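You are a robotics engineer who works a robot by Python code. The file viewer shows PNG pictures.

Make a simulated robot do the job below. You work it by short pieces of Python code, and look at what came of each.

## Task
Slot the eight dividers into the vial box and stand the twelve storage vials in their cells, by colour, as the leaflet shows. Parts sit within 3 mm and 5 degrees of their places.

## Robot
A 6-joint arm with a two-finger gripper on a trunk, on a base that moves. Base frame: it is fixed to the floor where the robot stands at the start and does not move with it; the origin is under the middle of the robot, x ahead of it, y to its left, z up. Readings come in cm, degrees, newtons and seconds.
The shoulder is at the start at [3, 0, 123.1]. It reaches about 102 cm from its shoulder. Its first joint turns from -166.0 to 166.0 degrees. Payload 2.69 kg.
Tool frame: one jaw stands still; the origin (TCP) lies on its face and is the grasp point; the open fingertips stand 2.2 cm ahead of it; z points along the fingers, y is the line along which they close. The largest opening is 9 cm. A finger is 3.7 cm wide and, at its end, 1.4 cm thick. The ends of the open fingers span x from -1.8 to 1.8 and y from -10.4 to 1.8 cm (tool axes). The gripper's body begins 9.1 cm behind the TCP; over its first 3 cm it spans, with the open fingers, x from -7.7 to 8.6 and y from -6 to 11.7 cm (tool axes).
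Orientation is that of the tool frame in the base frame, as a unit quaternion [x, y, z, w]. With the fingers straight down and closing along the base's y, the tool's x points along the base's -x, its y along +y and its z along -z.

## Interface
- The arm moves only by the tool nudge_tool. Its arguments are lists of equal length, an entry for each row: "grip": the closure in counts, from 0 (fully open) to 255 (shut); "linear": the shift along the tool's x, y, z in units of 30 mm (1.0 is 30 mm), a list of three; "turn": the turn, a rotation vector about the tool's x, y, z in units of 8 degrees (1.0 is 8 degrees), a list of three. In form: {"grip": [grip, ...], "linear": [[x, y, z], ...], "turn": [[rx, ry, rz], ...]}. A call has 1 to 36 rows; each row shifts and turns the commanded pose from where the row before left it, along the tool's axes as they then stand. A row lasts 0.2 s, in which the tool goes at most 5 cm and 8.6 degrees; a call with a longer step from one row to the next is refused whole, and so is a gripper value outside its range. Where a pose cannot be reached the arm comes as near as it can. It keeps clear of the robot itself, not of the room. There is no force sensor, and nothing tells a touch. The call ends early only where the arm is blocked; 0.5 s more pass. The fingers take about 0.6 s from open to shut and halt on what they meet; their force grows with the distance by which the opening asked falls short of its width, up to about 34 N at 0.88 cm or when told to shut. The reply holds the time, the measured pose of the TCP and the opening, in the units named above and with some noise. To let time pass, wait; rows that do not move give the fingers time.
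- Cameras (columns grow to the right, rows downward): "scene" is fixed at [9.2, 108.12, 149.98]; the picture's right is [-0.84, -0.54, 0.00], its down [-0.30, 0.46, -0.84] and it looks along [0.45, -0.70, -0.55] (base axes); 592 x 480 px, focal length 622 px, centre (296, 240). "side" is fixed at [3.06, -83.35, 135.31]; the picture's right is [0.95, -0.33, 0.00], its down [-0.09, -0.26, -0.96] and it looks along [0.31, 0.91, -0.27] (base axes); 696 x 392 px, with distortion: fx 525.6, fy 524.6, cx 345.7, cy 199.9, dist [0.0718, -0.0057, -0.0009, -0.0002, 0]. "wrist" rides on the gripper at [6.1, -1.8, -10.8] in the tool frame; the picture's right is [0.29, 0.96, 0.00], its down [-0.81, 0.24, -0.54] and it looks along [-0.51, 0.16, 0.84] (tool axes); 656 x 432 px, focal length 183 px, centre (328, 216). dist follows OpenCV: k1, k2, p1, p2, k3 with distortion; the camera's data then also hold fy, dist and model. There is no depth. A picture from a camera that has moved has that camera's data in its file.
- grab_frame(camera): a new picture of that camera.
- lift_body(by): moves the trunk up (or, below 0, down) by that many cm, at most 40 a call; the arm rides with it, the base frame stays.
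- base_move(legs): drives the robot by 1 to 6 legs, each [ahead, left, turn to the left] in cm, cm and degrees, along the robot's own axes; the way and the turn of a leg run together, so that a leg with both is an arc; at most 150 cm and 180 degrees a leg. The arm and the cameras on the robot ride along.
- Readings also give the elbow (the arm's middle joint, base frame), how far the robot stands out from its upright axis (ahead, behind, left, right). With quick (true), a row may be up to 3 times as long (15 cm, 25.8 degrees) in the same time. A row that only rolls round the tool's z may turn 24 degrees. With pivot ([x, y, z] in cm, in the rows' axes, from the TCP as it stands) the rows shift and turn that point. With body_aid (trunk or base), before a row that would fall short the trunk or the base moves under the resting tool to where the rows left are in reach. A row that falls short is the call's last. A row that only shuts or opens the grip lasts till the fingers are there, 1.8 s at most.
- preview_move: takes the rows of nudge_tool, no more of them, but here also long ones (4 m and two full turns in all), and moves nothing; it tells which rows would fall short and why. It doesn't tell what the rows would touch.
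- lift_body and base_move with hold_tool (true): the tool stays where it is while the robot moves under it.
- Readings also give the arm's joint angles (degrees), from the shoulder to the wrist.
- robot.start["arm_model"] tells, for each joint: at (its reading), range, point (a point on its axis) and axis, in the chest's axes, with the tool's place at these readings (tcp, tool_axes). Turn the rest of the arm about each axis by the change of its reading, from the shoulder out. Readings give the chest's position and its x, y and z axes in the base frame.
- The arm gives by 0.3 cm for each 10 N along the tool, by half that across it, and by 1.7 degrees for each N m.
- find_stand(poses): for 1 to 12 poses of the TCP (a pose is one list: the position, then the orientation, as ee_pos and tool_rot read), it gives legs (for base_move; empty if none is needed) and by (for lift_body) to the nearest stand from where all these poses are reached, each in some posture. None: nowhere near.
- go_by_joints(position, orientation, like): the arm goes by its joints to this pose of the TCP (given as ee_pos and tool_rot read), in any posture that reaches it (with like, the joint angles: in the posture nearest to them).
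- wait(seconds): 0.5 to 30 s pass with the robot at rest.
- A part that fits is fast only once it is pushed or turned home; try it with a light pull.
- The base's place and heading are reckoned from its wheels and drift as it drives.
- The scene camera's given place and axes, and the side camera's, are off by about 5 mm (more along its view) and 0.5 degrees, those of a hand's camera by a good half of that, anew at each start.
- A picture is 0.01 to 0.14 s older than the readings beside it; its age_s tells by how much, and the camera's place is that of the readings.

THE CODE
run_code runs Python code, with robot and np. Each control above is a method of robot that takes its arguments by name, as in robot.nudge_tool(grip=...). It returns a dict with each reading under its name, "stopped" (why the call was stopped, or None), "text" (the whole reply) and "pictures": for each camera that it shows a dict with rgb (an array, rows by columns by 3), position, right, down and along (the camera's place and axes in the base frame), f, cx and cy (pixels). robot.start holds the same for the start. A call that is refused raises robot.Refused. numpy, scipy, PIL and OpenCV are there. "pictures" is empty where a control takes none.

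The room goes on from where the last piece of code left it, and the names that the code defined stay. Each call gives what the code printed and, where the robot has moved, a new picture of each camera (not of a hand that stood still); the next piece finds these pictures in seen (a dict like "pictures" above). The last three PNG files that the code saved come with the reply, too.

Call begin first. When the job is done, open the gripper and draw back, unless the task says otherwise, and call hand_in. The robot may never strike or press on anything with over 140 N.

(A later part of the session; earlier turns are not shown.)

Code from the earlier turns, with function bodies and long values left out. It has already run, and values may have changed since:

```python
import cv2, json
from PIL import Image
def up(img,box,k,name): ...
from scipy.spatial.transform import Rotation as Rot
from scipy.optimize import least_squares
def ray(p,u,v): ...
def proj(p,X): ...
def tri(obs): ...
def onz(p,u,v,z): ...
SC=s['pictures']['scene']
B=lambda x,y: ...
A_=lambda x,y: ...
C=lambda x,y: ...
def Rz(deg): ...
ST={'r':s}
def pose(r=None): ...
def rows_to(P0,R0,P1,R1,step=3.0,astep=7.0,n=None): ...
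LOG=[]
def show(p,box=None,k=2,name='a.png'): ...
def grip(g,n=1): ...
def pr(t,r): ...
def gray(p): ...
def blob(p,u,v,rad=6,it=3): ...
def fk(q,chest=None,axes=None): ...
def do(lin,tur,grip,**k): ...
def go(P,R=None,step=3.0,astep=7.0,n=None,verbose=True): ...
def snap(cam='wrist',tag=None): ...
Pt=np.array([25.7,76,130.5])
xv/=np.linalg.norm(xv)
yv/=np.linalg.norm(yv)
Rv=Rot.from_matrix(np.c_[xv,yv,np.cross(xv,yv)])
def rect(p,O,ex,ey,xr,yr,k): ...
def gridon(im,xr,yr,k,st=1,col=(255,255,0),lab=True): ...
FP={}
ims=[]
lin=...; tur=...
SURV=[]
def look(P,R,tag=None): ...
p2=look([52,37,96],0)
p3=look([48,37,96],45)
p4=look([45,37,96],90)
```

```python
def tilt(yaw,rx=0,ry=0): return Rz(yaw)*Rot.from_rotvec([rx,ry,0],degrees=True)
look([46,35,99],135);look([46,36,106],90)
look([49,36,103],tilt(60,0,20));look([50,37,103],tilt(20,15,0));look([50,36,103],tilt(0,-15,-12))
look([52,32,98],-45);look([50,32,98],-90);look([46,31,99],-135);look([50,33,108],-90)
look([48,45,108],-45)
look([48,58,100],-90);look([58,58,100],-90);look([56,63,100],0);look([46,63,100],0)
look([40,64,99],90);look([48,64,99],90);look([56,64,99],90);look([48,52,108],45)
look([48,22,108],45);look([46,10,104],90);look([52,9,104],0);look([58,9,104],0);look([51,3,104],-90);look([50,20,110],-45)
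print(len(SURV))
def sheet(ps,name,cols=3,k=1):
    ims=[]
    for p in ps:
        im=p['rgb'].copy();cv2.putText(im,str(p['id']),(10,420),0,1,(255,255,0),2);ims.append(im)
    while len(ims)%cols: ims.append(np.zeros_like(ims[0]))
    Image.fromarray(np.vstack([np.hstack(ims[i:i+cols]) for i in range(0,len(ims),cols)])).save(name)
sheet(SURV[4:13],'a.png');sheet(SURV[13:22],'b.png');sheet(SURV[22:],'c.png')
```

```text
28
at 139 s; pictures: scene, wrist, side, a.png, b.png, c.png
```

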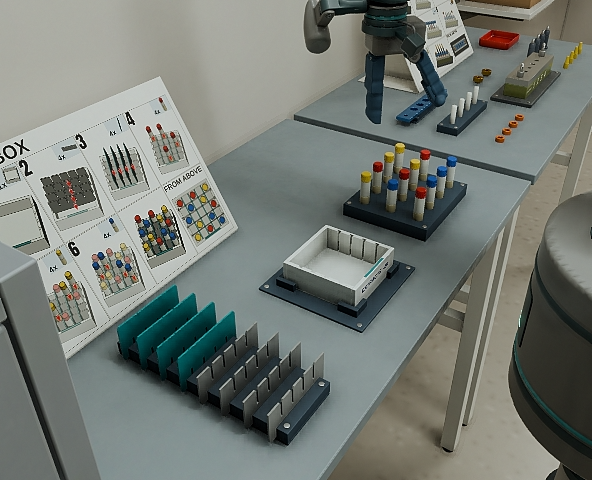

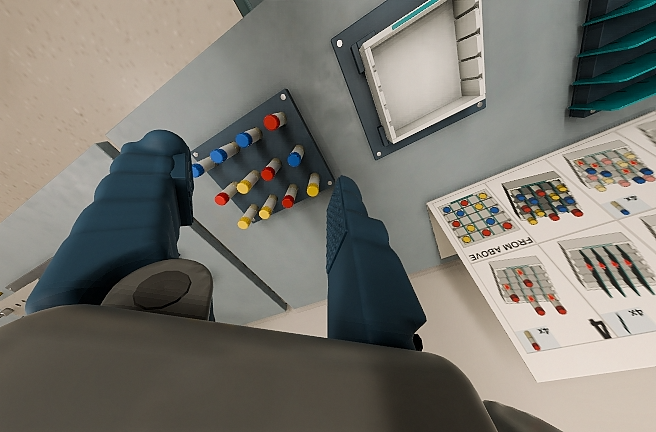

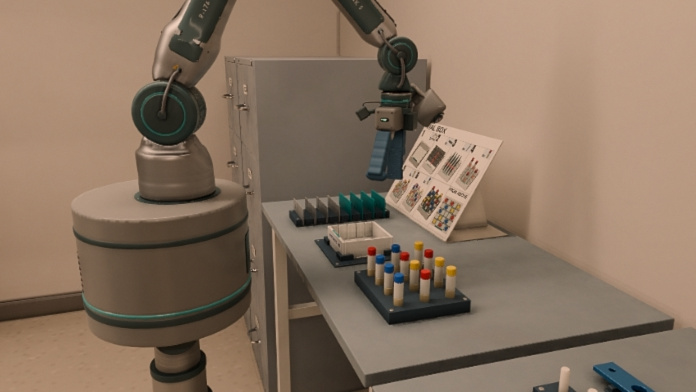

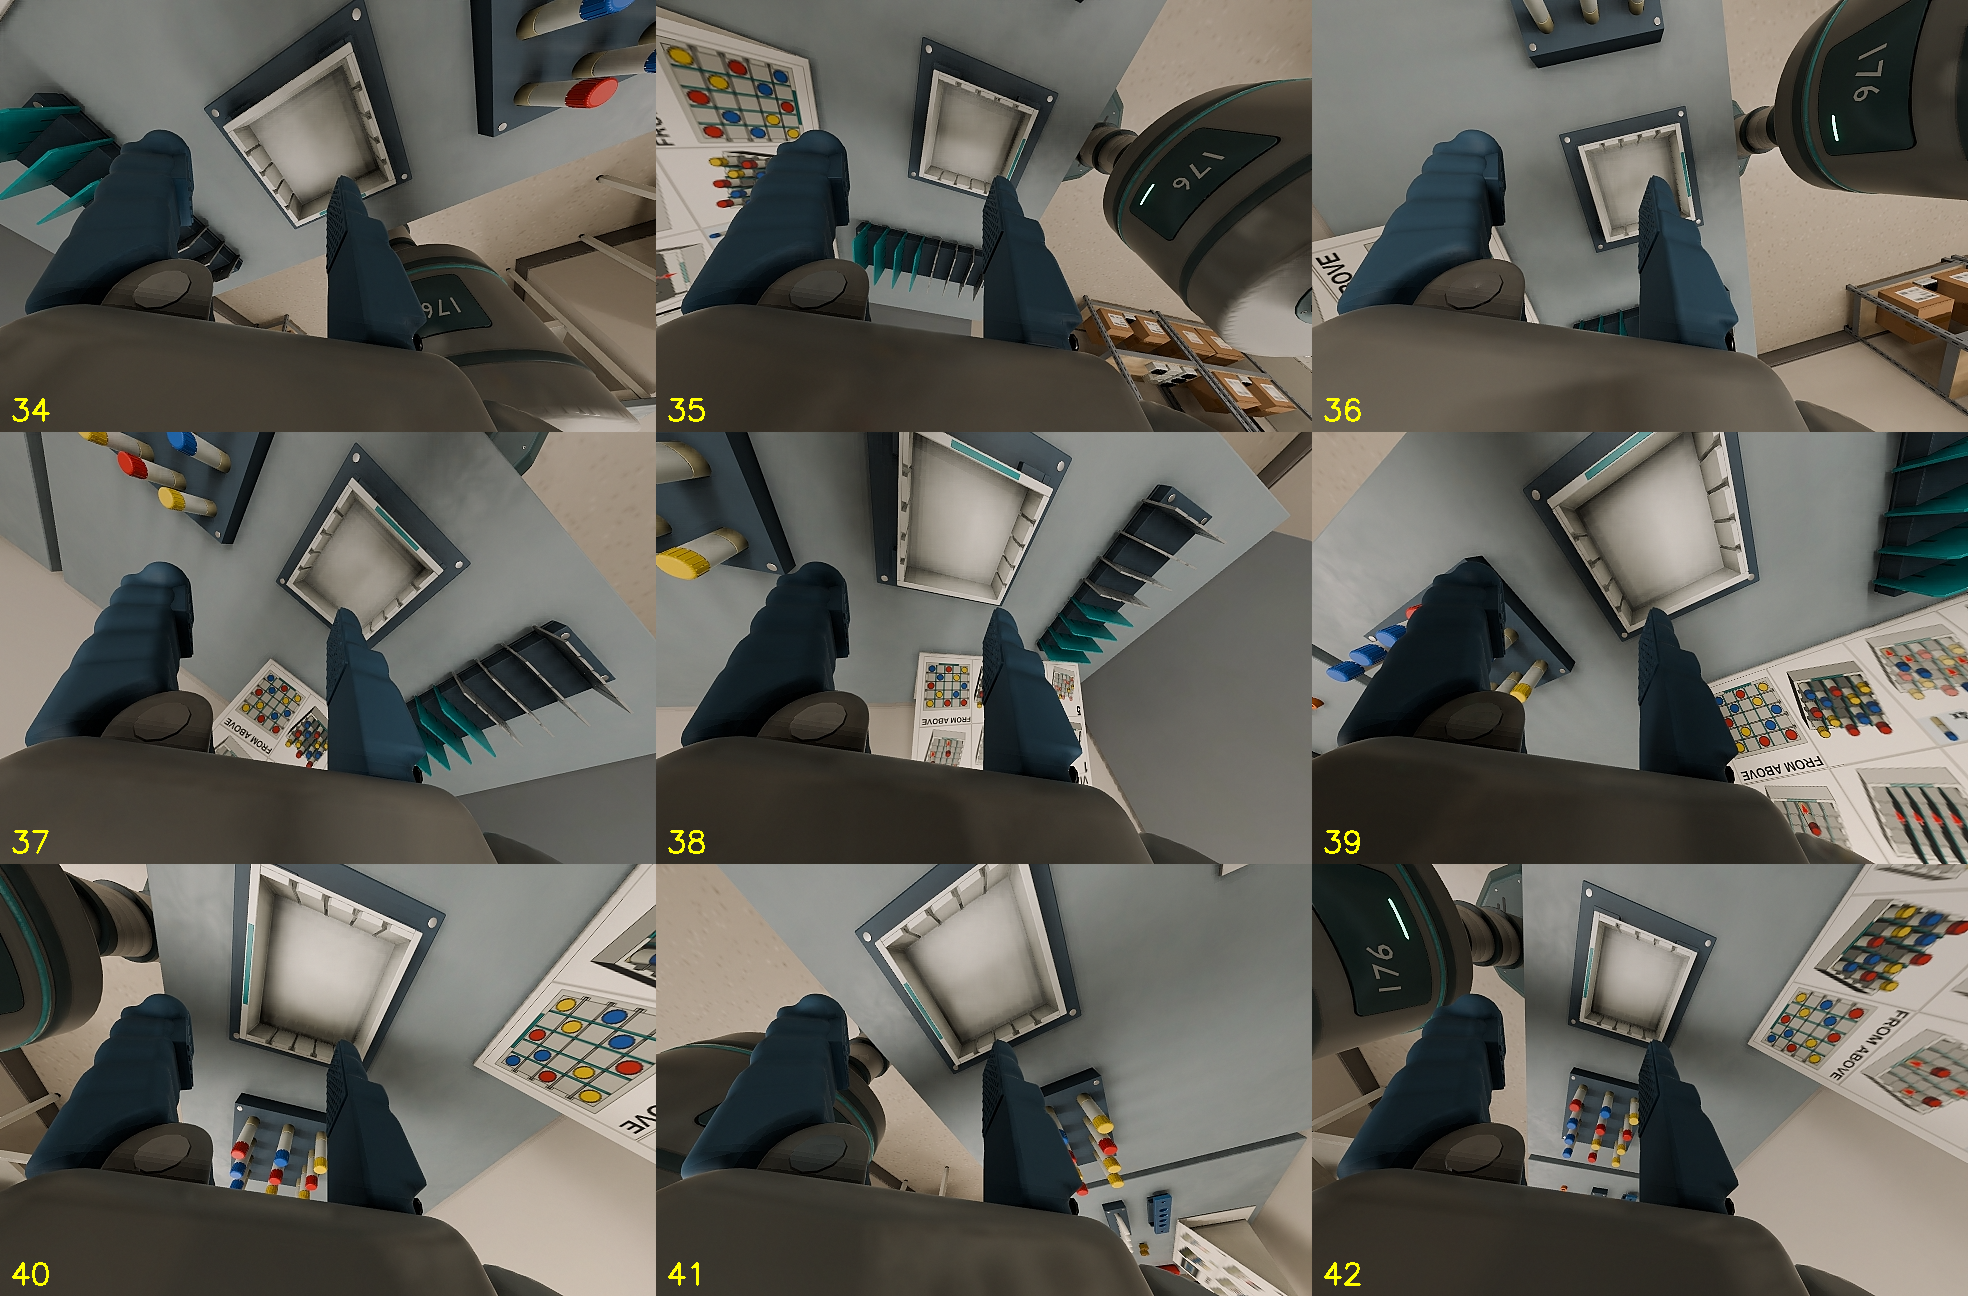

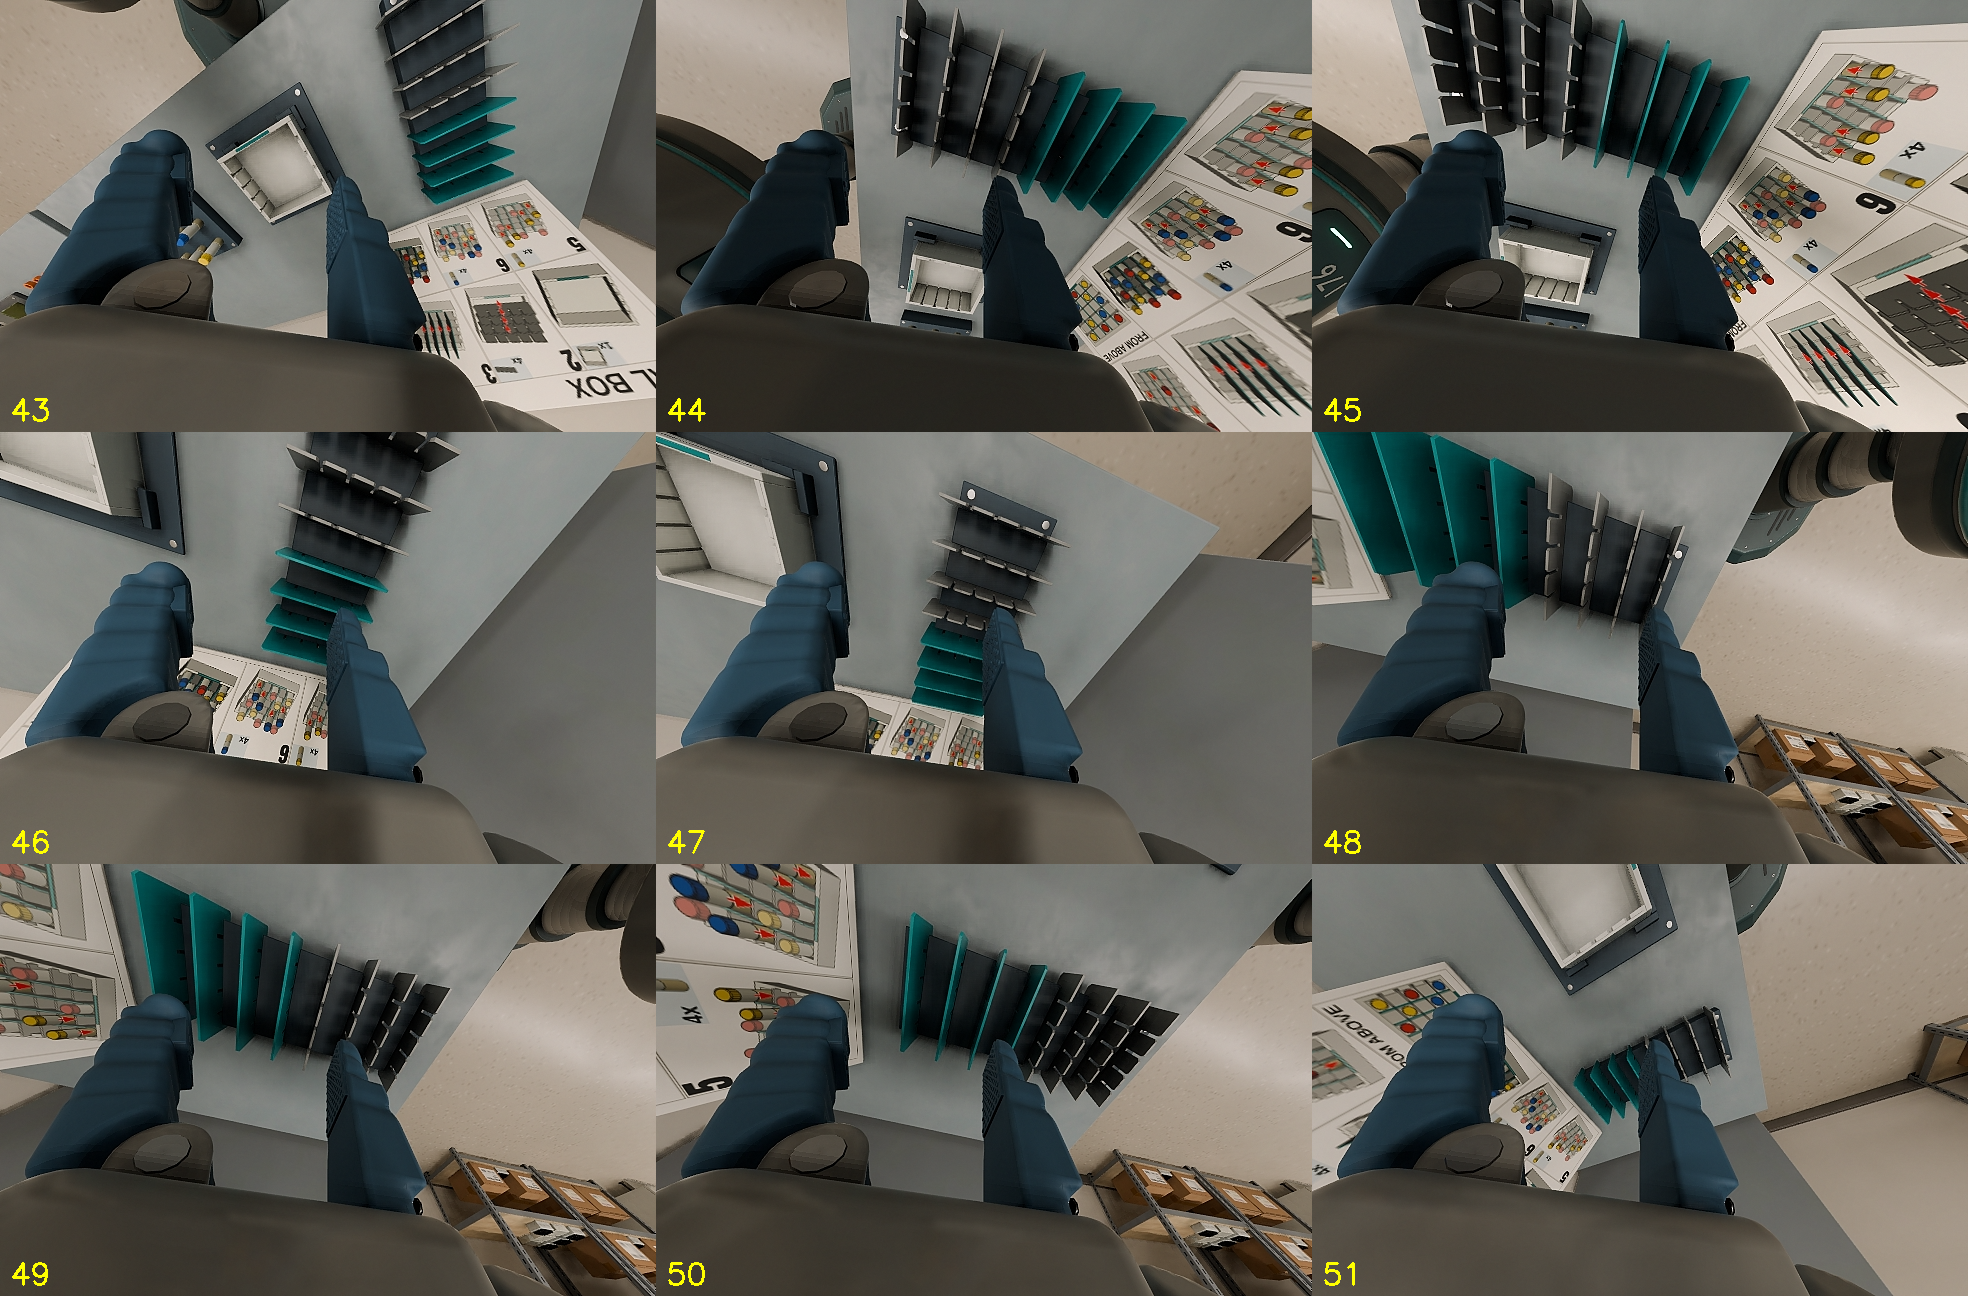

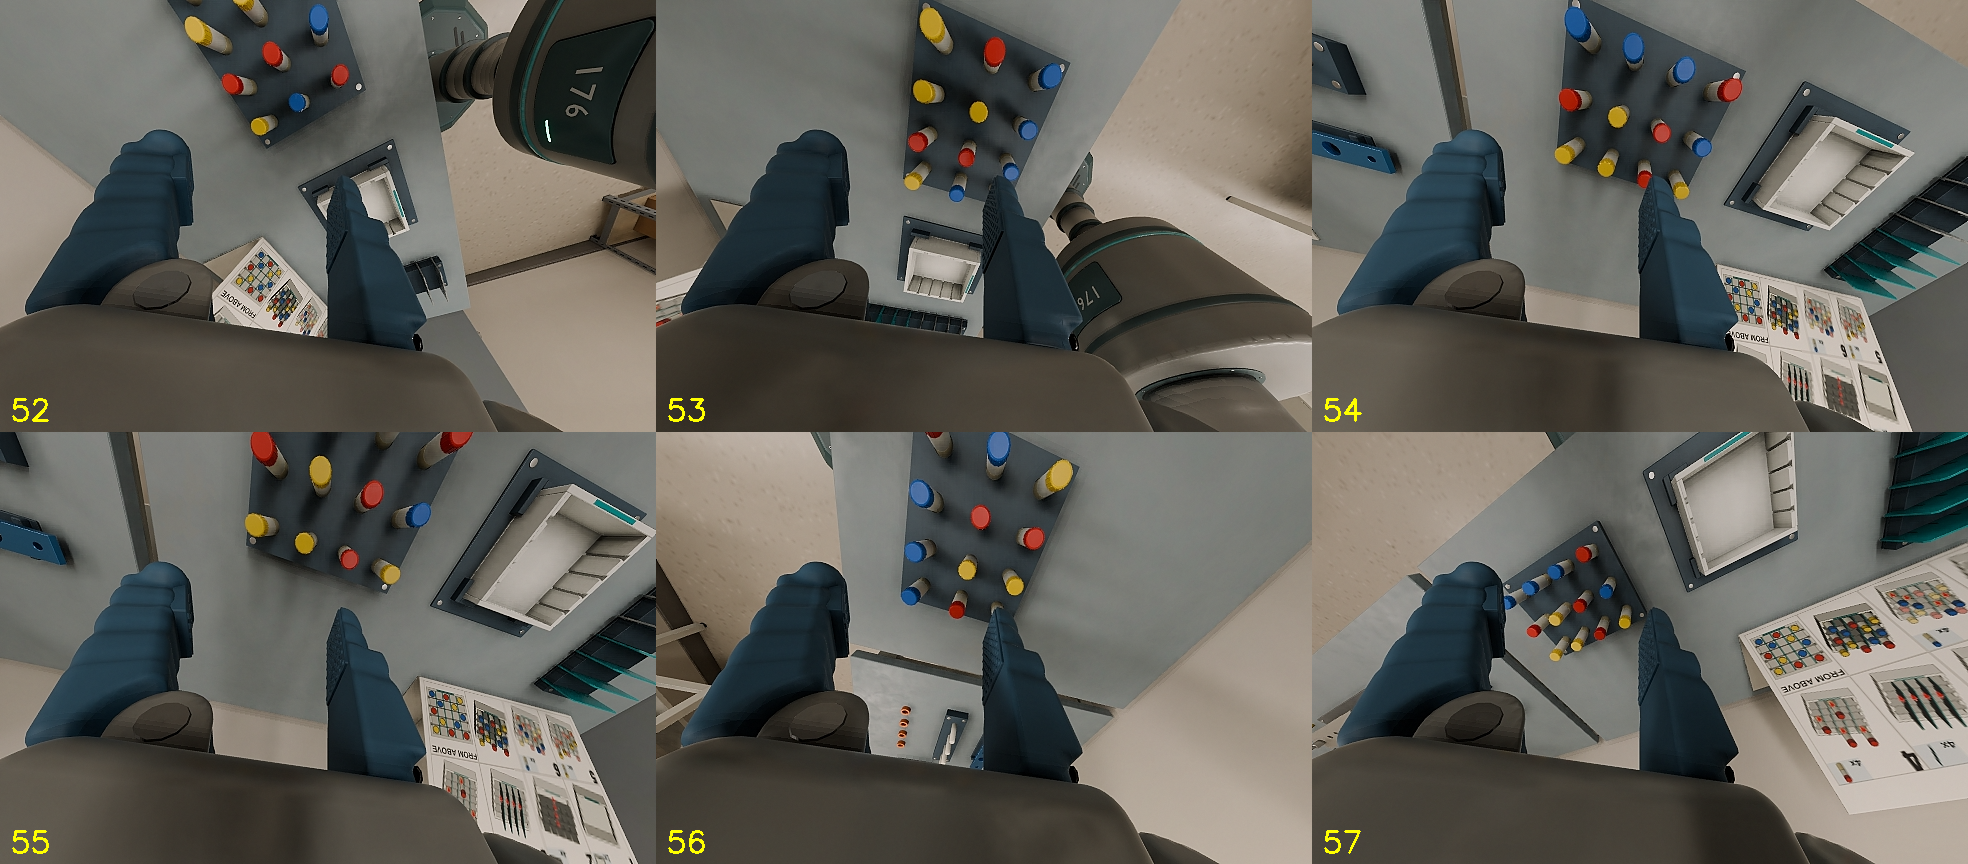

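```python
from scipy import ndimage as ndi
def camR(p): return Rot.from_matrix(np.c_[p['right'],p['down'],p['along']])
Ms=Rot.concatenate([Rot.from_quat(p['state']['tool_rot']).inv()*camR(p) for p in SURV])
RM0=Ms.mean();TM0=np.mean([Rot.from_quat(p['state']['tool_rot']).inv().apply(p['position']-np.array(p['state']['ee_pos'])) for p in SURV],0)
print(RM0.as_matrix().T,TM0,(Ms*RM0.inv()).as_rotvec(degrees=True).std(0))
def readpose(p):
    R=camR(p)*RM0.inv();return np.array(p['position'])-R.apply(TM0),R
E=[]
for p in SURV:
    P,R=readpose(p);Pc,Rc=p['cmd'];Pf,Rf=fk(p['state']['joint angles'],p['state']['chest position'],p['state']['chest axes'])
    E.append(np.r_[P-Pc,(R*Rc.inv()).as_rotvec(degrees=True),Pf-P,(Rf*R.inv()).as_rotvec(degrees=True)])
E=np.array(E);print(E.mean(0));print(E.std(0));print(E)
```

```text
[[ 0.288  0.958  0.   ]
 [-0.808  0.243 -0.536]
 [-0.514  0.154  0.844]] [  6.15   -1.829 -10.84 ] [0.084 0.08  0.075]
[-0.038  0.14   0.08  -0.168 -0.082  0.156 -0.064 -0.168  0.113  0.108 -0.073 -0.015]
[0.109 0.079 0.088 0.136 0.102 0.144 0.092 0.086 0.079 0.051 0.071 0.067]
[[ 0.163  0.109  0.17  -0.188 -0.055  0.24  -0.192 -0.194  0.25   0.134 -0.166  0.084]
 [ 0.092  0.177 -0.006 -0.152 -0.176  0.337 -0.128 -0.104  0.085  0.097  0.071 -0.088]
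 [ 0.052  0.138  0.103 -0.145 -0.325  0.255 -0.182 -0.115  0.     0.082  0.004 -0.007]
 [ 0.078  0.133 -0.05  -0.268 -0.04   0.187 -0.16  -0.103  0.109  0.085 -0.003  0.055]
 [-0.001  0.092  0.106 -0.015  0.173  0.304 -0.071 -0.077  0.05   0.067 -0.086 -0.028]
 [ 0.012  0.257 -0.066 -0.403 -0.073  0.215 -0.283 -0.219  0.166  0.087  0.001 -0.05 ]
 [ 0.011  0.178 -0.    -0.423 -0.091  0.008 -0.009 -0.218  0.183  0.08  -0.111 -0.035]
 [-0.023  0.147  0.022  0.085 -0.047  0.309 -0.137 -0.083  0.164  0.08  -0.047 -0.113]
 [-0.139  0.297  0.016  0.016 -0.054  0.278  0.016 -0.327  0.223  0.095 -0.069  0.084]
 [-0.017  0.059  0.018 -0.315 -0.015  0.341  0.066 -0.142  0.237  0.113 -0.177 -0.128]
 [ 0.024  0.143  0.145 -0.122 -0.076  0.187  0.015 -0.139  0.097  0.186 -0.123 -0.012]
 [-0.061 -0.045  0.169  0.144 -0.132  0.196  0.028 -0.101 -0.017  0.06  -0.08  -0.093]
 [-0.176  0.1    0.093 -0.222  0.008  0.06  -0.078 -0.19   0.001  0.074  0.067 -0.058]
 [-0.024  0.079  0.015 -0.197 -0.15  -0.087 -0.14  -0.073  0.185  0.06  -0.149  0.07 ]
 [-0.083  0.281 -0.004 -0.226 -0.074  0.129  0.102 -0.123  0.186  0.171 -0.116 -0.005]
 [-0.112  0.024  0.051 -0.263 -0.095  0.102 -0.121 -0.06   0.2    0.19  -0.047  0.002]
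 [ 0.028  0.089  0.119 -0.308 -0.175  0.168 -0.088 -0.018  0.135  0.183 -0.137  0.088]
 [-0.002  0.041  0.199 -0.279 -0.08   0.229 -0.171 -0.093  0.151  0.082 -0.11  -0.042]
 [-0.203  0.237  0.036 -0.033 -0.332 -0.12   0.079 -0.206  0.09   0.064  0.023  0.047]
 [-0.285  0.156  0.208 -0.184 -0.063 -0.018  0.011 -0.335  0.077  0.21  -0.067  0.062]
 [-0.099  0.193 -0.016 -0.04  -0.039 -0.026 -0.106 -0.215  0.125  0.031 -0.081  0.054]
 [-0.236  0.126  0.159  0.012 -0.154  0.404 -0.027 -0.286  0.068  0.159 -0.031 -0.125]
 [-0.044  0.069  0.111 -0.091 -0.001 -0.108 -0.065 -0.349  0.009  0.178 -0.116 -0.008]
 [ 0.06   0.266  0.28  -0.259 -0.075  0.137 -0.123 -0.251  0.014  0.092 -0.008 -0.024]
 [ 0.117  0.208  0.128 -0.197 -0.134  0.247 -0.047 -0.173 -0.031  0.085 -0.074 -0.005]
 [ 0.047  0.129  0.169 -0.282  0.016  0.308 -0.037 -0.148  0.158  0.171 -0.214 -0.079]
 [-0.057  0.123 -0.049 -0.157 -0.131  0.08   0.001 -0.131  0.148  0.026 -0.049  0.052]
 [-0.196  0.111  0.11  -0.188  0.098  0.016  0.052 -0.237  0.092  0.083 -0.16  -0.106]]
at 139 s; pictures: none, as the robot has not moved
```

```python
dRc=Rot.from_rotvec(E[:,3:6].mean(0),degrees=True);Pm=np.mean([p['cmd'][0] for p in SURV],0);dPc=E[:,:3].mean(0)
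fixc=lambda P,R:(Pm+dPc+dRc.apply(P-Pm),dRc*R)
for p in SURV: p['cmd']=fixc(*p['cmd'])
ST['P'],ST['R']=fixc(ST['P'],ST['R'])
def prior(p):
    P,R=readpose(p);Pc,Rc=p['cmd']
    return P*0.6+Pc*0.4,Rot.from_rotvec((Rc*R.inv()).as_rotvec()*0.4)*R
HE={'t':TM0.copy(),'R':RM0,'f':183.1,'cx':327.5,'cy':215.5}
def mkcam(p,P,R,he=None):
    he=he or HE
    M=(R*he['R']).as_matrix()
    return dict(rgb=p['rgb'],position=P+R.apply(he['t']),right=M[:,0],down=M[:,1],along=M[:,2],f=he['f'],cx=he['cx'],cy=he['cy'],id=p.get('id'),P=P,R=R)
def cam(p):
    return mkcam(p,*(p['pose'] if 'pose' in p else prior(p)))
# static mask of the gripper (open)
LM={'bfr':[39.0,25.5,87.5],'bfl':[39.2,42.8,87.5],'bbr':[56.3,25.4,87.5],'bbl':[56.5,42.7,87.5],
    'dfr':[37.4,57.5,89],'dfl':[37.5,65,89]}
c=cam(LOG[52]);print(onz(c,359,87,89.5),onz(c,268,142,89.5))
c=cam(LOG[55]);print(onz(c,252,109,89.5),onz(c,384,154,89.5))
c=cam(LOG[47]);print(onz(c,315,62,89),onz(c,389,92,89))
c=cam(LOG[35]);print(onz(c,272,49,87.5),onz(c,393,99,87.5),onz(c,259,175,87.5))
def screwfind(c,X,rad=0.9,k=25):
    uv=proj(c,X)[0]
    if (np.array(X)-c['position'])@c['along']<3 or not(6<uv[0]<650 and 6<uv[1]<426): return None
    im=rect(c,X,[1,0,0],[0,1,0],(-rad-0.7,rad+0.7),(-rad-0.7,rad+0.7),k).astype(float)
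    g=im.mean(2);n=g.shape[0]
    lo=np.percentile(g,20)
    cen=g[int(0.7*k):-int(0.7*k),int(0.7*k):-int(0.7*k)]
    best=None
    for th in (lo+25,lo+40,lo+60):
        lab,m=ndi.label(g>th)
        for i in range(1,m+1):
            yy,xx=np.nonzero(lab==i);a=len(xx)/k**2
            if not 0.2<a<0.9 or xx.min()==0 or yy.min()==0 or xx.max()==n-1 or yy.max()==n-1: continue
            ev=np.linalg.eigvalsh(np.cov(xx,yy))/k**2
            if ev[1]/ev[0]>1.6 or a/(4*np.pi*np.sqrt(ev[0]*ev[1]))<0.96: continue
            col=im[lab==i].mean(0)
            if col.max()-col.min()>35: continue
            # redo at half height
            th2=(np.percentile(g[lab==i],60)+np.median(g[ndi.binary_dilation(lab==i,iterations=4)&~ndi.binary_dilation(lab==i,iterations=1)]))/2
            mm=(g>th2)&ndi.binary_dilation(lab==i,iterations=3);yy,xx=np.nonzero(ndi.binary_fill_holes(mm))
            d=np.array([xx.mean(),yy.mean()])/k-rad-0.7
            if np.linalg.norm(d)<rad and (best is None or np.linalg.norm(d)<best[0]-0.1): best=(np.linalg.norm(d),d,len(xx)/k**2)
    if best is None: return None
    return proj(c,np.array(X)+np.r_[best[1],0])[0],best[1],best[2]
```

```text
[40.63  17.197 89.5  ] [55.494 16.974 89.5  ]
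[55.526 -1.199 89.5  ] [55.684 16.405 89.5  ]
[37.384 59.222 89.   ] [37.478 66.848 89.   ]
[55.753 27.03  87.5  ] [39.391 27.372 87.5  ] [55.67  43.463 87.5  ]
at 139 s; pictures: none, as the robot has not moved
```

```python
LM={'bfr':[39.3,27.0,87.5],'bfl':[39.3,43.8,87.5],'bbr':[56.0,26.9,87.5],'bbl':[56.0,43.7,87.5],
    'dfr':[37.4,59.0,89],'dfl':[37.5,66.6,89],'vfl':[40.5,16.9,89.5],'vbl':[55.6,16.7,89.5],'vbr':[55.5,-1.2,89.5],'vfr':[40.4,-1.2,89.5]}
LM={k:np.array(v,float) for k,v in LM.items()}
def detect_all(ps,rad=0.9):
    obs=[]
    for i,p in enumerate(ps):
        c=cam(p)
        for k,X in LM.items():
            f=screwfind(c,X,rad)
            if f is not None: obs.append((i,k,f[0],f[2]))
    return obs
def BA(ps,obs,sp=0.05,sr=0.08,fitf=False):
    keys=[k for k in LM if sum(o[1]==k for o in obs)>=2];obs=[o for o in obs if o[1] in keys]
    pri=[prior(p) for p in ps];n=len(ps)
    def unpack(x):
        he=dict(t=TM0+x[:3],R=Rot.from_rotvec(x[3:6],degrees=True)*RM0,f=183.1+(x[6] if fitf else 0),cx=327.5,cy=215.5)
        L={k:x[7+3*j:10+3*j] for j,k in enumerate(keys)};d=x[7+3*len(keys):].reshape(n,6)
        po=[(pri[i][0]+d[i,:3],Rot.from_rotvec(d[i,3:],degrees=True)*pri[i][1]) for i in range(n)]
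        return he,L,d,po
    def res(x):
        he,L,d,po=unpack(x);cs=[mkcam(ps[i],*po[i],he) for i in range(n)]
        r=[(proj(cs[i],L[k])[0]-uv)/0.2 for i,k,uv,a in obs]
        return np.r_[np.ravel(r),(d/np.r_[[sp]*3,[sr]*3]).ravel(),x[:3]/0.4,x[3:6]/0.4,x[6]/2]
    x0=np.r_[np.zeros(7),np.ravel([LM[k] for k in keys]),np.zeros(6*n)]
    o=least_squares(res,x0,loss='soft_l1',f_scale=2)
    he,L,d,po=unpack(o.x);r=res(o.x)[:2*len(obs)].reshape(-1,2)*0.2
    cov=np.linalg.inv(o.jac.T@o.jac)
    print('n',len(obs),'rms',r.std(0),'he',o.x[:7],'sd',np.sqrt(np.diag(cov))[:7],'d',d.std(0))
    return he,L,po,r,obs
obs=detect_all(SURV);print({k:sum(o[1]==k for o in obs) for k in LM})
he,L,po,r,obs=BA(SURV,obs)
HE.update(he);LM.update(L)
obs=detect_all(SURV,0.5);print({k:sum(o[1]==k for o in obs) for k in LM})
he,L,po,r,obs=BA(SURV,obs,fitf=True)
he,L,po,r,obs=BA(SURV,obs)
HE.update(he);LM.update(L)
for p,q in zip(SURV,po): p['pose']=q
for k in LM: print(k,LM[k])
print([(SURV[o[0]]['id'],o[1],np.round(e,2)) for o,e in zip(obs,r) if np.abs(e).max()>0.4])
```

```text
{'bfr': 9, 'bfl': 11, 'bbr': 11, 'bbl': 7, 'dfr': 2, 'dfl': 1, 'vfl': 3, 'vbl': 4, 'vbr': 1, 'vfr': 0}
n 47 rms [0.057 0.074] he [-0.084 -0.299 -0.211 -0.207 -0.197  0.003 -0.   ] sd [0.054 0.049 0.116 0.091 0.106 0.075 2.   ] d [0.029 0.029 0.017 0.021 0.022 0.021]
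{'bfr': 13, 'bfl': 14, 'bbr': 14, 'bbl': 9, 'dfr': 4, 'dfl': 1, 'vfl': 6, 'vbl': 10, 'vbr': 1, 'vfr': 0}
n 70 rms [0.062 0.072] he [-0.15  -0.285 -0.216 -0.191 -0.084 -0.02  -0.181] sd [0.048 0.038 0.112 0.064 0.071 0.052 0.384] d [0.032 0.031 0.023 0.028 0.024 0.032]
n 70 rms [0.062 0.071] he [-0.135 -0.291 -0.229 -0.195 -0.093 -0.02   0.   ] sd [0.037 0.036 0.108 0.063 0.069 0.052 2.   ] d [0.032 0.031 0.023 0.028 0.024 0.032]
bfr [39.142 27.394 86.655]
bfl [39.434 44.365 86.653]
bbr [56.134 27.094 86.616]
bbl [56.42  44.08  86.629]
dfr [37.488 58.87  88.44 ]
dfl [37.5 66.6 89. ]
vfl [40.764 17.093 88.697]
vbl [56.15  16.795 88.615]
vbr [55.5 -1.2 89.5]
vfr [40.4 -1.2 89.5]
[]
at 139 s; pictures: none, as the robot has not moved
```

```python
BC=np.mean([LM[k] for k in('bfr','bfl','bbr','bbl')],0)
e=(LM['bbr']-LM['bfr']+LM['bbl']-LM['bfl']);e2=(LM['bfl']-LM['bfr']+LM['bbl']-LM['bbr'])
BY=(np.degrees(np.arctan2(e[1],e[0]))+np.degrees(np.arctan2(-e2[0],e2[1])))/2;print(BC,BY)
def axes(yaw):
    a=np.radians(yaw);return np.array([np.cos(a),np.sin(a),0]),np.array([-np.sin(a),np.cos(a),0]),np.array([0,0,1.])
bx,by,bz=axes(BY);B0=np.array([BC[0],BC[1],0])
def Bw(x,y,z): return B0+x*bx+y*by+z*bz
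# gripper masks
def polymask(polys):
    m=np.zeros((432,656),np.uint8)
    for q in polys: cv2.fillPoly(m,[np.array(q,np.int32)],1)
    return cv2.dilate(m,np.ones((7,7),np.uint8))>0
BODY=[(0,326),(50,305),(100,302),(120,275),(160,258),(200,260),(214,280),(214,320),(420,350),(455,362),(485,398),(540,412),(575,432),(0,432)]
FIX=[(342,174),(352,178),(362,198),(368,216),(384,220),(390,246),(427,320),(422,352),(327,340),(326,208),(334,188)]
MOVO=[(160,128),(182,134),(192,155),(193,226),(180,227),(180,262),(100,306),(24,314),(28,295),(92,198),(108,162),(120,145),(142,137)]
MOPEN=polymask([BODY,FIX,MOVO])
def sample(g,uv): return ndi.map_coordinates(g,[uv[...,1],uv[...,0]],order=1,mode='nearest')
def edge_meas(c,A,Bp,mask,n=12,w=2.5,sign=0,chan=None,thr=4):
    """points along A-B; returns (t, measured uv, normal, strength)"""
    t=(np.arange(n)+0.5)/n;X=np.array(A)+t[:,None]*(np.array(Bp)-A)
    if ((X-c['position'])@c['along']).min()<2: return []
    uv=proj(c,X);d=proj(c,X+(np.array(Bp)-A)*1e-3)-uv;d/=np.linalg.norm(d,axis=1)[:,None];nr=np.c_[-d[:,1],d[:,0]]
    g=c['rgb'].astype(np.float32);g=g.mean(2) if chan is None else g@np.array(chan,np.float32)
    ss=np.arange(-w-1,w+1.01,0.25);out=[]
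    for i in range(n):
        if not(4<uv[i,0]<g.shape[1]-4 and 4<uv[i,1]<g.shape[0]-4) or (mask is not None and mask[int(uv[i,1]),int(uv[i,0])]): continue
        pts=uv[i]+ss[:,None,None]*nr[i]+np.array([-1,-0.5,0,0.5,1])[None,:,None]*d[i]
        pr=sample(g,pts).mean(1);gr=ndi.gaussian_filter1d(pr,1.6,order=1,mode='nearest')*4
        gr=np.abs(gr) if sign==0 else gr*sign
        j=np.argmax(gr[4:-4])+4
        if gr[j]<thr or j in(4,len(ss)-5): continue
        o=0.5*(gr[j-1]-gr[j+1])/(gr[j-1]-2*gr[j]+gr[j+1]+1e-9)
        out.append((t[i],uv[i]+(ss[j]+o*0.25)*nr[i],nr[i],gr[j]))
    return out
def sidesign(c,A,Bp,Q):
    """+1 if Q lies on the +normal side"""
    M=(np.array(A)+Bp)/2;uv=proj(c,[M,M+(np.array(Bp)-A)*1e-3,M+(np.array(Q))*1e-2]);d=uv[1]-uv[0];nr=np.array([-d[1],d[0]])
    return np.sign(nr@(uv[2]-uv[0]))
ims=[]
for i in (31,32,33,34,40,41):
    c=cam(LOG[i]);im=rect(c,Bw(0,0,91.0),-by,-bx,(-7.5,7.5),(-7.5,7.5),40);ims.append(gridon(im,(-7.5,7.5),(-7.5,7.5),40,col=(255,0,0)))
Image.fromarray(np.vstack([np.hstack(ims[:3]),np.hstack(ims[3:])])).save('a.png')
```

```text
[47.783 35.733 86.638] -0.9804513310084165
at 139 s; pictures: a.png
```

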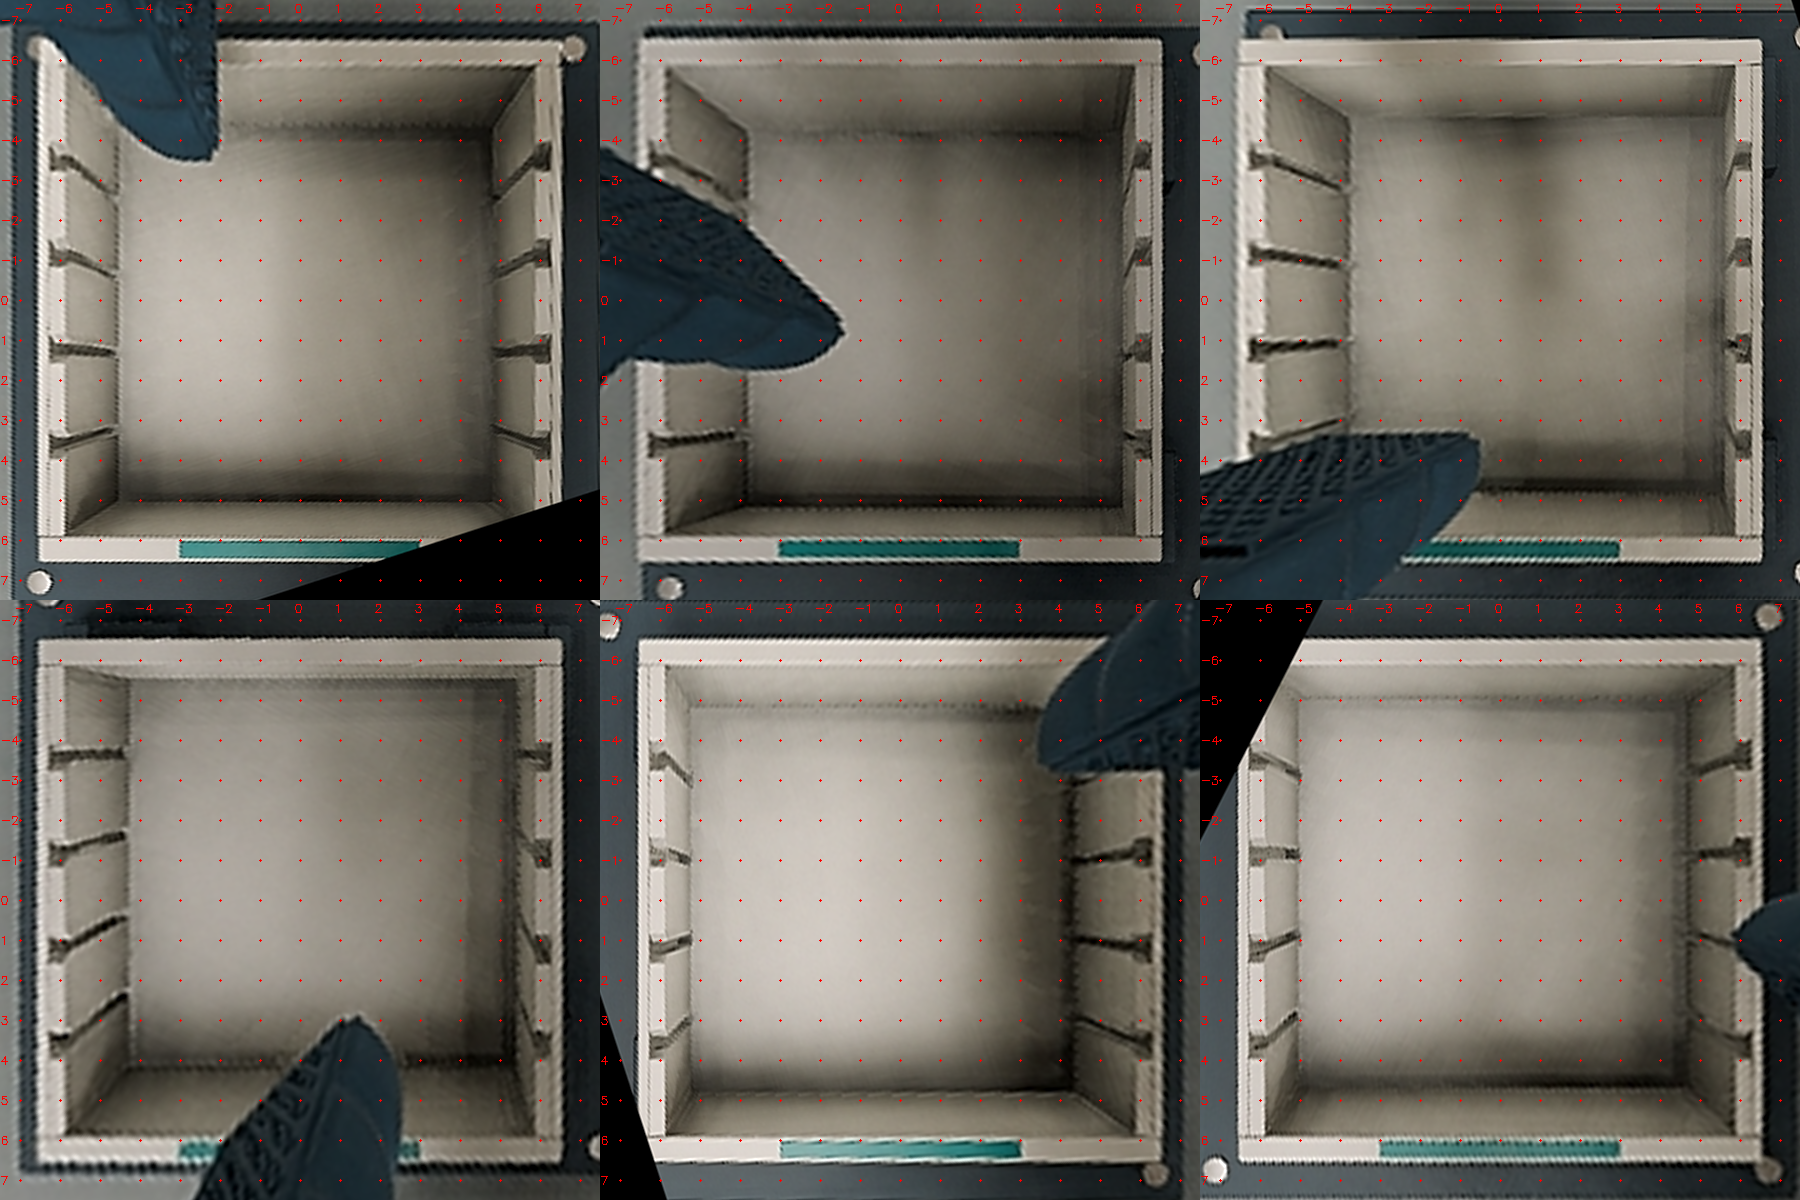

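```python
def fit_edges(cs,segf,x0,masks=None,iters=(3,2,1.5),n=14,prior_sd=None,verbose=True,thr=4):
    """segf(x,c)-> list of (A,B,brightdir or None,chan)"""
    x=np.array(x0,float);x00=x.copy()
    for w in iters:
        M=[]
        for ci,c in enumerate(cs):
            for si,sg in enumerate(segf(x,c)):
                if sg is None: continue
                A,Bp,q,ch=sg[:4]
                sgn=0 if q is None else sidesign(c,A,Bp,q)
                m=edge_meas(c,A,Bp,(masks[ci] if masks is not None else MOPEN),sg[4] if len(sg)>4 else n,w,sgn,ch,thr)
                if m: M.append((ci,si,np.array([a[0] for a in m]),np.array([a[1] for a in m]),np.array([a[2] for a in m])))
        def res(x,split=False):
            S={ci:segf(x,cs[ci],True) for ci in set(m[0] for m in M)};r=[]
            for ci,si,t,uv,nr in M:
                A,Bp=S[ci][si][:2];r.append(((proj(cs[ci],A+t[:,None]*(Bp-A))-uv)*nr).sum(1))
            if split: return r
            r=np.concatenate(r)
            return r if prior_sd is None else np.r_[r,(x-x00)/np.array(prior_sd)*0.3]
        o=least_squares(res,x,loss='cauchy',f_scale=0.3);x=o.x
    r=np.concatenate(res(x,True))
    try: sd=np.sqrt(np.diag(np.linalg.inv(o.jac.T@o.jac)))*0.3
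    except Exception: sd=None
    if verbose: print('n',len(r),'mad',round(np.median(np.abs(r)),3),'x',x,'sd',sd)
    return x,[(m[0],m[1],len(q),float(np.median(q))) for m,q in zip(M,res(x,True))]
def box_segs(x,c,full=False):
    cx,cy,yaw,ax,ay,z=x[:6];ex,ey,ez=axes(yaw);O=np.array([cx,cy,z]);S=[]
    rel=c['position']-O
    for e,f,a,b in ((ex,ey,ax,ay),(-ex,ey,ax,ay),(ey,ex,ay,ax),(-ey,ex,ay,ax)):
        ok=full or rel@e<a-0.5
        S.append((O+e*a-f*(b-0.3),O+e*a+f*(b-0.3),-e,None) if ok else None)
    return S
cs=[cam(p) for p in SURV if p['id'] in (30,31,32,33,34,35,36,37,38,39,40,41,42)]
xb,_=fit_edges(cs,box_segs,[BC[0],BC[1],BY,6.52,6.52,91.0])
ims=[]
for i in (44,47,46,49):
    c=cam(LOG[i]);im=rect(c,[51,62,91.2],[1,0,0],[0,-1,0],(-15,15),(-8.5,7),30);ims.append(gridon((255*(im/255.)**0.6).astype(np.uint8),(-15,15),(-8.5,7),30,col=(255,0,0)))
Image.fromarray(np.vstack([np.hstack(ims[:2]),np.hstack(ims[2:])])).save('a.png')
```

```text
n 627 mad 0.093 x [47.785 35.743 -0.985  6.538  6.554 91.004] sd [0.002 0.002 0.022 0.004 0.003 0.01 ]
at 139 s; pictures: a.png
```

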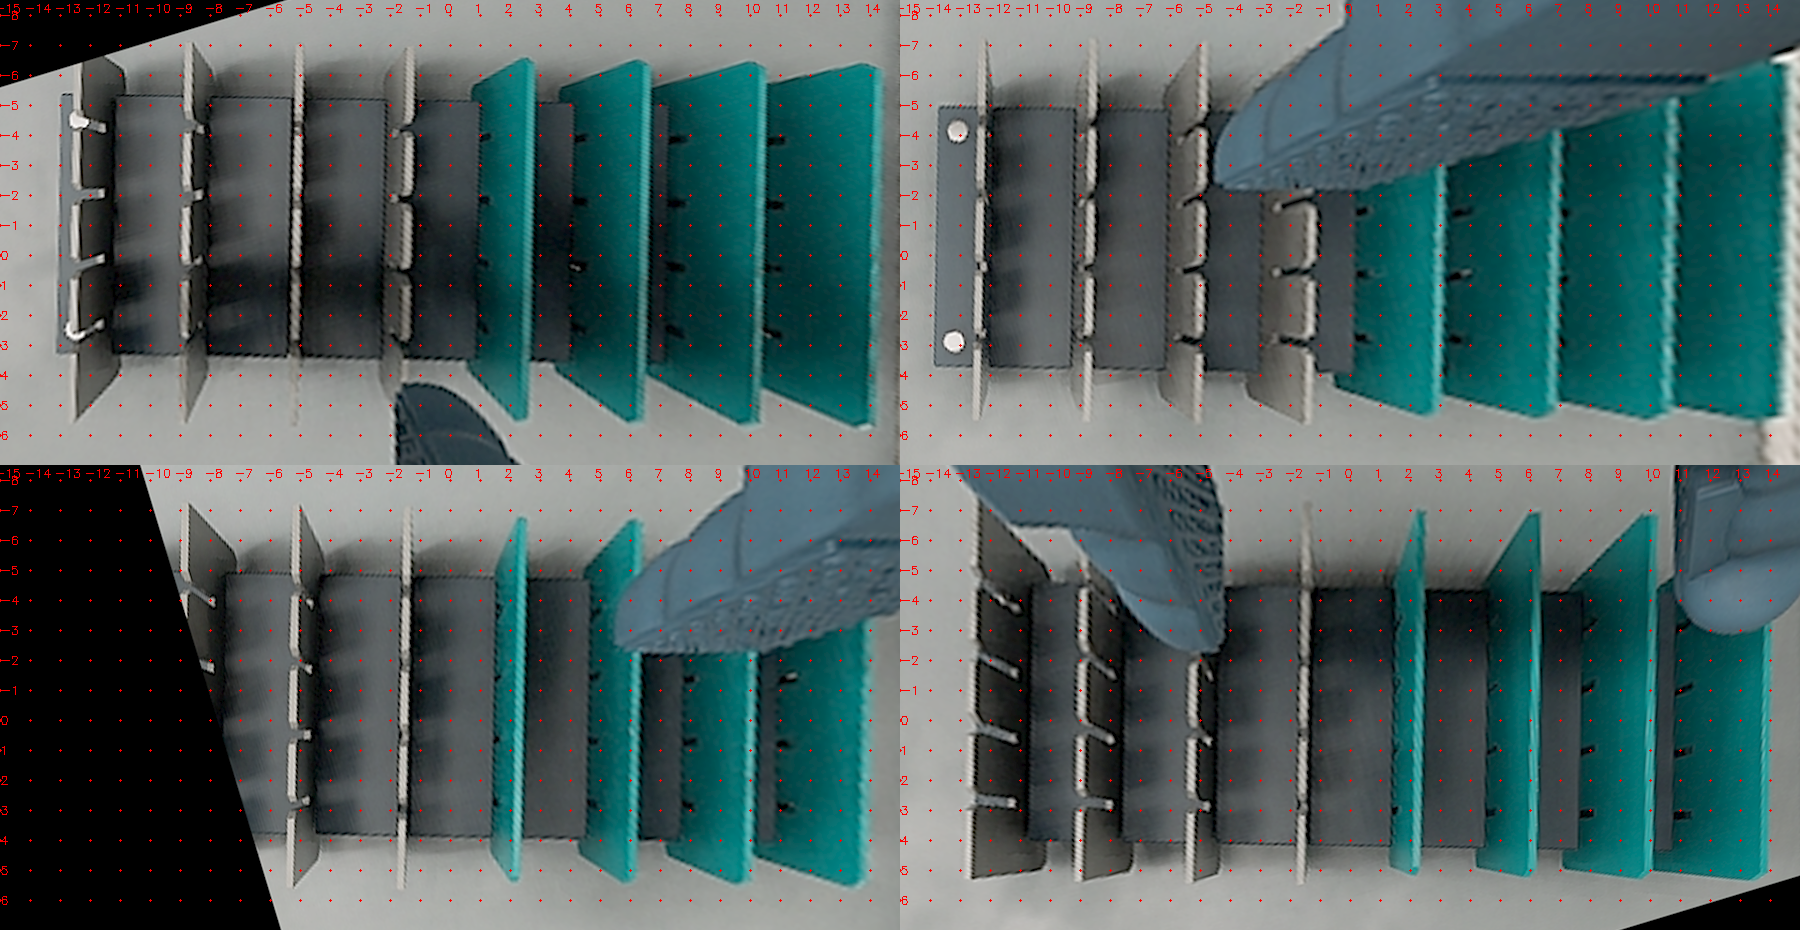

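```python
B0=np.array([xb[0],xb[1],0]);BY=xb[2];bx,by,bz=axes(BY);ZRIM=xb[5]
def div_segs(L,chan,holes):
    def f(x,c,full=False):
        xc,yc,yaw,z,t=x[0],x[1],x[2],x[3],x[4];ex,ey,ez=axes(yaw);O=np.array([xc,yc,z]);S=[]
        rel=(c['position']-O)@ex
        for sgn in (1,-1):
            for a,b in holes:
                ok=full or rel*sgn<0.4
                S.append((O+ex*sgn*t/2+ey*a,O+ex*sgn*t/2+ey*b,-ex*sgn,chan,5) if ok else None)
        return S
    return f
cs=[cam(LOG[i]) for i in (44,45,46,47,48,49,50)]
GH=[(-3.2,-1.6),(-0.8,0.8),(1.6,3.2)]
DIV={}
for i,x0 in enumerate((38.65,42.25,45.87,49.5)):
    x,rr=fit_edges(cs,div_segs(12.5,None,GH),[x0,62.8-0.06*i,-1,91.15,0.25],prior_sd=[1,0.001,2,0.5,0.1],iters=(2,1.5,1));DIV[i]=x
for i,x0 in enumerate((53.1,56.7,60.3,63.9)):
    x,rr=fit_edges(cs,div_segs(11.6,[-1,1,0.5],[(-5,-2),(-2,2),(2,5)]),[x0,62.55-0.06*i,-1,92.2,0.25],prior_sd=[1,0.001,2,0.5,0.1],iters=(3,1.5,1));DIV[4+i]=x
ims=[]
for d,i in ((0,45),(0,50),(3,47),(1,50),(4,48),(7,44),(4,47),(7,49)):
    x=DIV[d];ex,ey,ez=axes(x[2]);c=cam(LOG[i]);sg=np.sign((c['position']-[x[0],x[1],0])@ex)
    im=rect(c,np.array([x[0],x[1],0])+ex*sg*0.1,ey,-ez,(-7.5,7.5),(-93,-85.5),50);ims.append(gridon((255*(im/255.)**0.6).astype(np.uint8),(-7.5,7.5),(-93,-85.5),50,col=(255,0,0)))
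Image.fromarray(np.vstack([np.hstack(ims[i:i+2]) for i in (0,2,4,6)])).save('a.png')
```

```text
n 37 mad 0.081 x [38.629 62.8   -0.829 91.147  0.25 ] sd [0.05  0.001 0.152 0.013 0.1  ]
n 59 mad 0.128 x [42.201 62.74  -0.908 91.13   0.279] sd [0.006 0.001 0.17  0.022 0.014]
n 73 mad 0.142 x [45.886 62.68  -1.018 91.107  0.259] sd [0.007 0.001 0.116 0.023 0.014]
n 100 mad 0.169 x [49.476 62.62  -0.97  91.593  0.26 ] sd [0.005 0.001 0.121 0.037 0.015]
n 86 mad 0.178 x [53.082 62.55  -1.196 92.477  0.226] sd [0.005 0.001 0.085 0.026 0.015]
n 91 mad 0.14 x [56.669 62.49  -0.964 92.434  0.305] sd [0.005 0.001 0.093 0.017 0.013]
n 92 mad 0.191 x [60.277 62.43  -1.002 92.47   0.25 ] sd [0.051 0.001 0.092 0.014 0.1  ]
n 86 mad 0.209 x [63.852 62.37  -1.032 92.536  0.25 ] sd [0.051 0.001 0.097 0.013 0.1  ]
at 139 s; pictures: a.png
```

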